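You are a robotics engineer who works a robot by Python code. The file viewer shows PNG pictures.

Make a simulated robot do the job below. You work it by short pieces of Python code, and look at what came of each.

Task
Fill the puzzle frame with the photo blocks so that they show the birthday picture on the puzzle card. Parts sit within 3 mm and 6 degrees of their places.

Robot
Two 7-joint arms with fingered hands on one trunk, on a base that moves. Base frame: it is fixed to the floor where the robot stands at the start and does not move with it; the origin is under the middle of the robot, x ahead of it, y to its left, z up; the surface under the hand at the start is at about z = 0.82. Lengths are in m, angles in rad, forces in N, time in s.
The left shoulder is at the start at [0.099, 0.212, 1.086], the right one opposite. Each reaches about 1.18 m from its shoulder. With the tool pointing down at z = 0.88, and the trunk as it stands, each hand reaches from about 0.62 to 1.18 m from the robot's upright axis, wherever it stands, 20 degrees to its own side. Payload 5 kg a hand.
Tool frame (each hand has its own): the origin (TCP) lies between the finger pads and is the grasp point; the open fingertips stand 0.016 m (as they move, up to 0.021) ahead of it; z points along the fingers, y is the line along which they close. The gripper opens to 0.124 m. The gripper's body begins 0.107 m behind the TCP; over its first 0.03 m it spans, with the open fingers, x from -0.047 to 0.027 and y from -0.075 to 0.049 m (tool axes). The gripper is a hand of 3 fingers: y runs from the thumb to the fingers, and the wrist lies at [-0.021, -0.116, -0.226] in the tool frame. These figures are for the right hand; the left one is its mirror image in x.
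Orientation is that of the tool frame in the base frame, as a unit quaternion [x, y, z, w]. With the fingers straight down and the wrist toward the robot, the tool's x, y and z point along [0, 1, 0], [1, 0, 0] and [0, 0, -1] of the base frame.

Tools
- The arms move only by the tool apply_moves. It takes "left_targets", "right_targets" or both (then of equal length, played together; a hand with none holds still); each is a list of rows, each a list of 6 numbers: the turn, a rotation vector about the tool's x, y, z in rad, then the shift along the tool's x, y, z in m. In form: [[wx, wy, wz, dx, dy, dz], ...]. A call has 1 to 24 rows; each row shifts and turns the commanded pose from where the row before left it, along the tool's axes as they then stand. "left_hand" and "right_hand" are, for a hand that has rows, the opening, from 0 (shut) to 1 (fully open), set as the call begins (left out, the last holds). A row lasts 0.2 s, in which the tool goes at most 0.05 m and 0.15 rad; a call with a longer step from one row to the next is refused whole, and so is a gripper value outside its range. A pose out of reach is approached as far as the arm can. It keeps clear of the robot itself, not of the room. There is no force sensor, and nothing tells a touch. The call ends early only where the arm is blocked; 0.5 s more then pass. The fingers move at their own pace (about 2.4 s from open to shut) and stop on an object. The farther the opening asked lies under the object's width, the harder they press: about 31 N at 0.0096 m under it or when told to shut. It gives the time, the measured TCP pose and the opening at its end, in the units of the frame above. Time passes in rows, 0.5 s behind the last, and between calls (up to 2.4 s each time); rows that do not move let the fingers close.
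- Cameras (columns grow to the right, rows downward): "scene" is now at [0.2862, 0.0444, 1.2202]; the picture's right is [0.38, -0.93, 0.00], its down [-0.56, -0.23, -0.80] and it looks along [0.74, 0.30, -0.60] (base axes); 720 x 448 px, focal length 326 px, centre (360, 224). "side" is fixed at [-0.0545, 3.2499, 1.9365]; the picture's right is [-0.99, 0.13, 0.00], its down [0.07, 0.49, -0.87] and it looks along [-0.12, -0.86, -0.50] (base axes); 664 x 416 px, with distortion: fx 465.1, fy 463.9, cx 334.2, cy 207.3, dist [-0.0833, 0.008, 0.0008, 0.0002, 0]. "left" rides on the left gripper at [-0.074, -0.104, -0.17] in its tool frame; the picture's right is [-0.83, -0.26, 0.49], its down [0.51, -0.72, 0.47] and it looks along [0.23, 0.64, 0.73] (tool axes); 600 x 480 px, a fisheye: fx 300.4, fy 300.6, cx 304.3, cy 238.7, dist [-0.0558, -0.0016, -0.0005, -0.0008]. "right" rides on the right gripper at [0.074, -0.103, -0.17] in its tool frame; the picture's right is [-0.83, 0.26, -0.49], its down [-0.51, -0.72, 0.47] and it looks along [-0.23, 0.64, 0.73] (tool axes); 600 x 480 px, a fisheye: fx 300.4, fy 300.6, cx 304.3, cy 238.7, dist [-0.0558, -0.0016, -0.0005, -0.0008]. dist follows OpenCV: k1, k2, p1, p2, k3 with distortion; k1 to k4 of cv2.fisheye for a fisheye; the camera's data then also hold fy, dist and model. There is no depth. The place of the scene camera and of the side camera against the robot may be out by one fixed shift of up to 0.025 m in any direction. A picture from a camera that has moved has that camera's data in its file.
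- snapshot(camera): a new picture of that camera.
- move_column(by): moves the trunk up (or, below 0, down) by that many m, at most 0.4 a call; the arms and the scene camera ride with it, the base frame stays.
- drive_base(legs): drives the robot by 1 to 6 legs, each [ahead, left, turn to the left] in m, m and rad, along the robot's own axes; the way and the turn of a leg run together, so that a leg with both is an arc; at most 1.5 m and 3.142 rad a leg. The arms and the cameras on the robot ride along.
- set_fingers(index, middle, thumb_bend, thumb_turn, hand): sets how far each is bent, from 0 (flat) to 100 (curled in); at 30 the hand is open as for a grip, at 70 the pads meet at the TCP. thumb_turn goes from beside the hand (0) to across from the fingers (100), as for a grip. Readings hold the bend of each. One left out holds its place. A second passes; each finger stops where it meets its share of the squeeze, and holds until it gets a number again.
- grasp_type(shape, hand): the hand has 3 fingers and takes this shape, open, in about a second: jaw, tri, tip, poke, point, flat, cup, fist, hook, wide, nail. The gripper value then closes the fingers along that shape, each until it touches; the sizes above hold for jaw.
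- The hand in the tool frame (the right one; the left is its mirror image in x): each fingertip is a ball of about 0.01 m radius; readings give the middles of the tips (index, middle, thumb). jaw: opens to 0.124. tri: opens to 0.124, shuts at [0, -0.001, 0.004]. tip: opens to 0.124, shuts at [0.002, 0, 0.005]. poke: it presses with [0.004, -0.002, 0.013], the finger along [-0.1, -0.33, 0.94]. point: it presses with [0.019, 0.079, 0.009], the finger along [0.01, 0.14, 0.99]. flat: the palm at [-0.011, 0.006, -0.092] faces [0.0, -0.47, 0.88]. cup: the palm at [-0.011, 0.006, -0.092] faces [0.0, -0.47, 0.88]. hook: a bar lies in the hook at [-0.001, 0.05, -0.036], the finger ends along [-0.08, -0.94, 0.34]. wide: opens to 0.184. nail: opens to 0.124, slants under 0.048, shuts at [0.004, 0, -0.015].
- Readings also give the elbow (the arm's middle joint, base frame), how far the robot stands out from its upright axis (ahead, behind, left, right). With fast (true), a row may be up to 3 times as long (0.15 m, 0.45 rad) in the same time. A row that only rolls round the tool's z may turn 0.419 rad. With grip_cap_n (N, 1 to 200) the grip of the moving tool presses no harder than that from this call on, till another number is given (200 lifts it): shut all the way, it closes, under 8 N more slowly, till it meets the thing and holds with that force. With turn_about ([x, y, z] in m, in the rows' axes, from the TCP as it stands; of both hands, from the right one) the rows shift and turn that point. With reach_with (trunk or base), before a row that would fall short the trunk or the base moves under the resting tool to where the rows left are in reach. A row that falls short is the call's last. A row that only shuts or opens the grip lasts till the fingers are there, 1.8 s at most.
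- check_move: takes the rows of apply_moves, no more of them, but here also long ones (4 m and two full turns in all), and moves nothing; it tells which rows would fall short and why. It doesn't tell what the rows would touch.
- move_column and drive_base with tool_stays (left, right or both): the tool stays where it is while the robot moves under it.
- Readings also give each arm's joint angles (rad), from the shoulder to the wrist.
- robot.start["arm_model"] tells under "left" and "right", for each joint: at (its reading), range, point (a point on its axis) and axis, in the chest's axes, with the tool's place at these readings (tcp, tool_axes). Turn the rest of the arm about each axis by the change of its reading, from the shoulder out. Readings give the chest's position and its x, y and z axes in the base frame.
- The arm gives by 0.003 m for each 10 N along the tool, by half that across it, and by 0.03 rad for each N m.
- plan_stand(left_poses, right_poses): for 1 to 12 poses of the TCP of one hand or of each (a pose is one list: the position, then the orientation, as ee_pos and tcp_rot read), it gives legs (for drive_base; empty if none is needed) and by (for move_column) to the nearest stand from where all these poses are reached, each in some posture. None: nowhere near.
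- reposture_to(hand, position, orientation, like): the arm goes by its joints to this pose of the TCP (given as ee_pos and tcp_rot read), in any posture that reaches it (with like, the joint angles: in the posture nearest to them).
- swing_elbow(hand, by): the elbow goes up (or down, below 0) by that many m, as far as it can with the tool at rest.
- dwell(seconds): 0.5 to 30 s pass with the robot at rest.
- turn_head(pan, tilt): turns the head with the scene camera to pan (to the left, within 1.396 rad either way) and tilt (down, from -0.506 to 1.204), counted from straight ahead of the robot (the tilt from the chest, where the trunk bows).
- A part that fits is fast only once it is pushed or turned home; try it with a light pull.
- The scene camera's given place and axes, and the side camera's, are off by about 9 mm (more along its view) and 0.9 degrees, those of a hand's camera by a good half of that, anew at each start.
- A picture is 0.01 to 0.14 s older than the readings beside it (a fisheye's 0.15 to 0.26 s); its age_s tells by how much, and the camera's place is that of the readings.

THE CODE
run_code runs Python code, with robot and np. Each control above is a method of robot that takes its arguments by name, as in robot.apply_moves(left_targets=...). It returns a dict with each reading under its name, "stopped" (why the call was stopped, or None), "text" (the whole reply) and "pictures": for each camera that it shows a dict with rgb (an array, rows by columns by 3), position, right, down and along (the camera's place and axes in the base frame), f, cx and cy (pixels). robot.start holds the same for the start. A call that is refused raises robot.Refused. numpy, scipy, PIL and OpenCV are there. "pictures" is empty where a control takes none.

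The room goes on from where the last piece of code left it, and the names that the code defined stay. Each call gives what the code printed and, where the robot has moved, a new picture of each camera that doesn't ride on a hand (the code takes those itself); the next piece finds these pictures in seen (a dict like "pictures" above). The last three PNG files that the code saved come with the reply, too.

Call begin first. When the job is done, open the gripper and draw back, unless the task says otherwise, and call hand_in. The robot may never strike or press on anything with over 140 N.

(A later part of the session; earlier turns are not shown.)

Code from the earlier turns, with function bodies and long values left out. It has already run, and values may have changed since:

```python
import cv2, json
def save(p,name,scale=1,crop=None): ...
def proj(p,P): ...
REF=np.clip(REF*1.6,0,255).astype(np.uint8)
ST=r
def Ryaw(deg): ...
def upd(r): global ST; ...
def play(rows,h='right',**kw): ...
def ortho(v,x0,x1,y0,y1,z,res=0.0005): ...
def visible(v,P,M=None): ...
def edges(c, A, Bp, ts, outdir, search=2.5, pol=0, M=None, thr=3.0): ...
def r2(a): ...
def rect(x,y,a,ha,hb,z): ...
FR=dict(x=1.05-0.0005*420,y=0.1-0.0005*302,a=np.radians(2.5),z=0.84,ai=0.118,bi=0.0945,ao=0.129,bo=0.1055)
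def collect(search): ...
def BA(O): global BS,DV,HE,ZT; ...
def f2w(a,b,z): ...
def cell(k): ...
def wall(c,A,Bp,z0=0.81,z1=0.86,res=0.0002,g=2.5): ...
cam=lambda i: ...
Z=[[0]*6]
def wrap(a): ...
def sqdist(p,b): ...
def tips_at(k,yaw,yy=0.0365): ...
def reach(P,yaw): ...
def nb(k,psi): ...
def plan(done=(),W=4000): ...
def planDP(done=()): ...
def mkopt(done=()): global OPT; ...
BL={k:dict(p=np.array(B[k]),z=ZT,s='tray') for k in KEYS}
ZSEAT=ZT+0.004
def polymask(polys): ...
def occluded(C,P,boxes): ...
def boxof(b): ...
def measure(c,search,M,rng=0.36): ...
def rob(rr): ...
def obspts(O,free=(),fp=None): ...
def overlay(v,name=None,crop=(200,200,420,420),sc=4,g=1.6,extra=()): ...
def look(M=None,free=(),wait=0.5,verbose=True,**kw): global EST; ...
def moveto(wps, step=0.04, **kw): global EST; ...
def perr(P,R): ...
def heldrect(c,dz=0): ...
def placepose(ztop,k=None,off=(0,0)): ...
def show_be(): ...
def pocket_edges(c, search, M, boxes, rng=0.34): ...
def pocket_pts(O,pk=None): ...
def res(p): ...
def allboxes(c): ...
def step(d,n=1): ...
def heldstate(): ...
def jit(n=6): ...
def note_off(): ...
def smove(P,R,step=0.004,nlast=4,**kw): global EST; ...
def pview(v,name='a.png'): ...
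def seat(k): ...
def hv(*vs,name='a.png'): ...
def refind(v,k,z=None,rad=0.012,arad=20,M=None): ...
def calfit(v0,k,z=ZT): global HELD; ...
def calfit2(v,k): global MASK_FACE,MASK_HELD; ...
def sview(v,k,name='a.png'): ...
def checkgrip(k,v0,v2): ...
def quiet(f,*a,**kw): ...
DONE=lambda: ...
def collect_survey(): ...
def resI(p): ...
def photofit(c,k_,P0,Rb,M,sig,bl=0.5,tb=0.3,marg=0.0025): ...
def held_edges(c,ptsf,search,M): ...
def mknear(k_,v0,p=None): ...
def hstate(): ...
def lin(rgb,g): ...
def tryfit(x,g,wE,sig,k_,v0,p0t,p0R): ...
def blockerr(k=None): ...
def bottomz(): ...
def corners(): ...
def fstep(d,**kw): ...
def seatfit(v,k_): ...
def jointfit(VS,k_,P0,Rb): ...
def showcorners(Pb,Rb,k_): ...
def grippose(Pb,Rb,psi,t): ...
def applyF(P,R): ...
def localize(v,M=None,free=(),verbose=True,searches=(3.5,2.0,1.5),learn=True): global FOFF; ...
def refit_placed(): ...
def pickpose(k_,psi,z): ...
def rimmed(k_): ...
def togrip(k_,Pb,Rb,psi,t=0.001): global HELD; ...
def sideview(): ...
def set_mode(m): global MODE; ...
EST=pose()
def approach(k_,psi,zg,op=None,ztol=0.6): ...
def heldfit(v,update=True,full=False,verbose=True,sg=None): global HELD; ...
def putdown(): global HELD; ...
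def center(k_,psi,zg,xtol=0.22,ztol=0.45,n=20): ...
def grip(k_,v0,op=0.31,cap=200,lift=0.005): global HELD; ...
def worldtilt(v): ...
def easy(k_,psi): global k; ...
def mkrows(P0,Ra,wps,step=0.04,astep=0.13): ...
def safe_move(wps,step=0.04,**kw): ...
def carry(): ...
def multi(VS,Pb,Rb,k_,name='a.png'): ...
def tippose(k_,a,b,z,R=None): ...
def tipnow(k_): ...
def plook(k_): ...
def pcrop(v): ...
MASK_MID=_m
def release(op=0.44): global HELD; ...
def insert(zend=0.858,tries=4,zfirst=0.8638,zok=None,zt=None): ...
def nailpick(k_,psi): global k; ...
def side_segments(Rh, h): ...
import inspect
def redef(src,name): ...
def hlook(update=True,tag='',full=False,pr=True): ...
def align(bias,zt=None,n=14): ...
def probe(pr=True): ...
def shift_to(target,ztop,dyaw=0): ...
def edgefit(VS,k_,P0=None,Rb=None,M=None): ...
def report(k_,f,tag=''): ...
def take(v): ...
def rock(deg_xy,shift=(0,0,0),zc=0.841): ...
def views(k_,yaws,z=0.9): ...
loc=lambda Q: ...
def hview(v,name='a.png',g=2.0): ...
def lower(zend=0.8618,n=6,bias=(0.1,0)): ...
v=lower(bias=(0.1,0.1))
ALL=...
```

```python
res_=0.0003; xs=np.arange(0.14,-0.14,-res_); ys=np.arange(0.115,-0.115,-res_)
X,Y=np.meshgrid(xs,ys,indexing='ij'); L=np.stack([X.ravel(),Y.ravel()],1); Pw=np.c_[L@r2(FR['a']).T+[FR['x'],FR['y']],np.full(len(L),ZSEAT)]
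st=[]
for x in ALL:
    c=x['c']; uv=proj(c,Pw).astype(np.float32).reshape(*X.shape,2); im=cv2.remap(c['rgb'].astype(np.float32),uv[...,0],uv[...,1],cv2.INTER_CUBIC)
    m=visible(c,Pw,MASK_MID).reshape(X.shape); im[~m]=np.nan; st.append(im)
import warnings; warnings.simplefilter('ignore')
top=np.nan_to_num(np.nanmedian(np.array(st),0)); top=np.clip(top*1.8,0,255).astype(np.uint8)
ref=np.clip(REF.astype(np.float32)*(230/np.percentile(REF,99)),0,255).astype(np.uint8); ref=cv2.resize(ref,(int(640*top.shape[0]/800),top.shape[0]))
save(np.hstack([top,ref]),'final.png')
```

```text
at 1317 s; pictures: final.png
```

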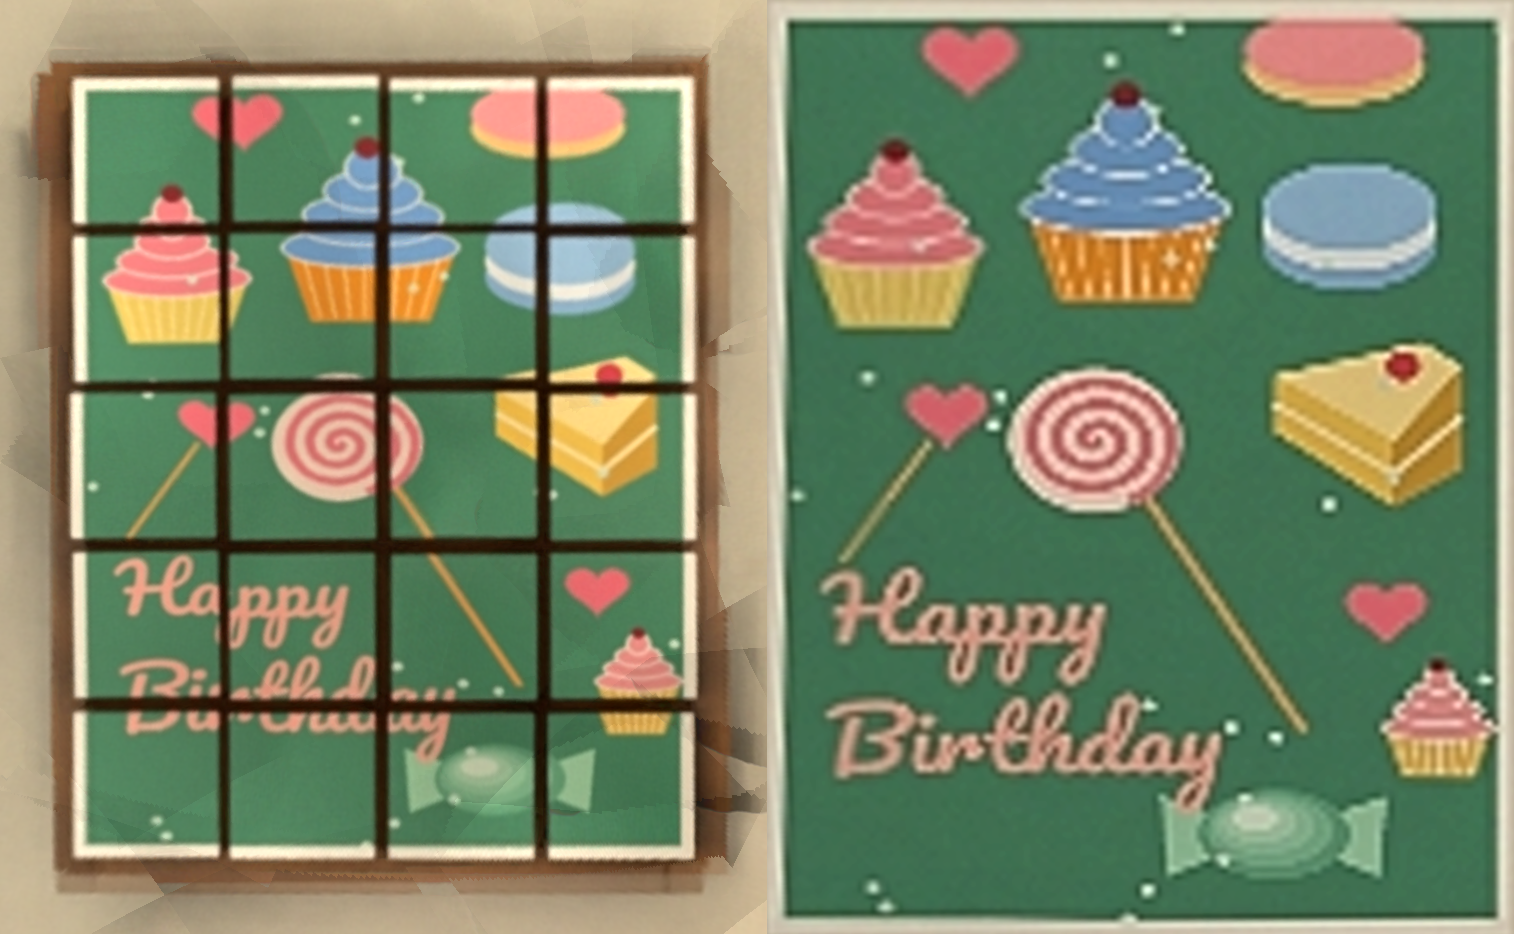

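```python
P,R=EST
safe_move([(np.r_[P[:2],0.99],R)],step=0.03)
set_mode('jaw'); play(Z,right_hand=1.0)
safe_move([(np.array([0.66,-0.16,1.06]),Ryaw(0))],step=0.03)
r=robot.dwell(seconds=2); upd(r); print(r['text'][:900])
```

```text
time_s: 1324.4
left_ee_pos: [0.4451, 0.8204, 1.0785]
left_tcp_rot: [0.573, 0.82, 0.0, -0.003]
left_grip_width: 0.1237
left_shape: jaw
left_bend: [30.0, 30.0, 30.0, 97.0]
left_fingertips: [[-0.0088, 0.0704, 0.0041], [0.0159, 0.0718, 0.0051], [0.0001, -0.0718, 0.002]]
left_joint angles: [0.202, 1.168, 1.36, 2.232, 1.365, -1.97, 0.487]
left_elbow: [0.0833, 0.8825, 0.9458]
right_ee_pos: [0.6601, -0.1555, 1.0576]
right_tcp_rot: [0.709, 0.705, 0.0, -0.002]
right_grip_width: 0.1162
right_shape: jaw
right_bend: [30.0, 30.0, 33.0, 97.0]
right_fingertips: [[0.0094, 0.071, 0.0042], [-0.0144, 0.0706, 0.0047], [-0.0006, -0.0714, 0.0023]]
right_joint angles: [2.592, 1.414, -1.517, 2.196, 1.428, -1.44, 0.799]
right_elbow: [0.2418, -0.4626, 1.1369]
trunk travel left (down, up): [-0.279, 0.284]
robot x, y, heading: [0.0397, 0.2148, 0.003]
stands out: [0.714, 0.297, 0.74, 0.76]
chest position: [0.1234, 0.
at 1324 s; pictures: scene, side
```

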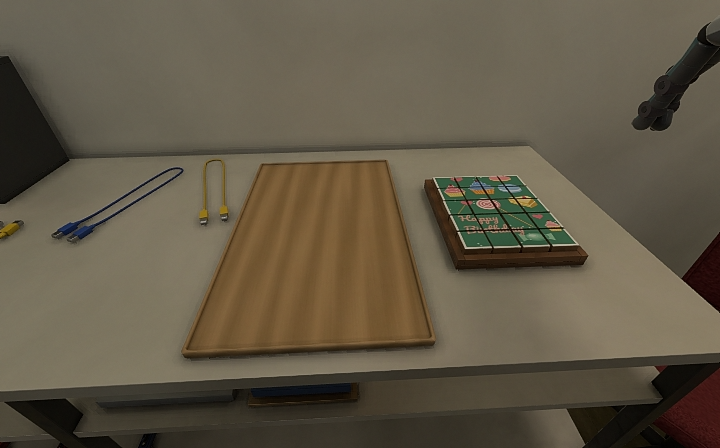

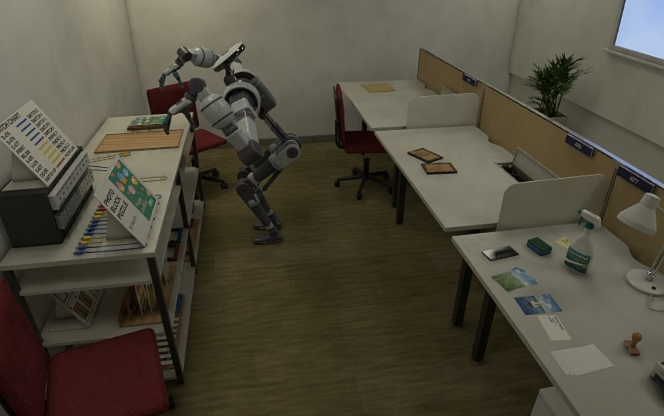

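Request:
hand_in()

```text
Handed in.
```

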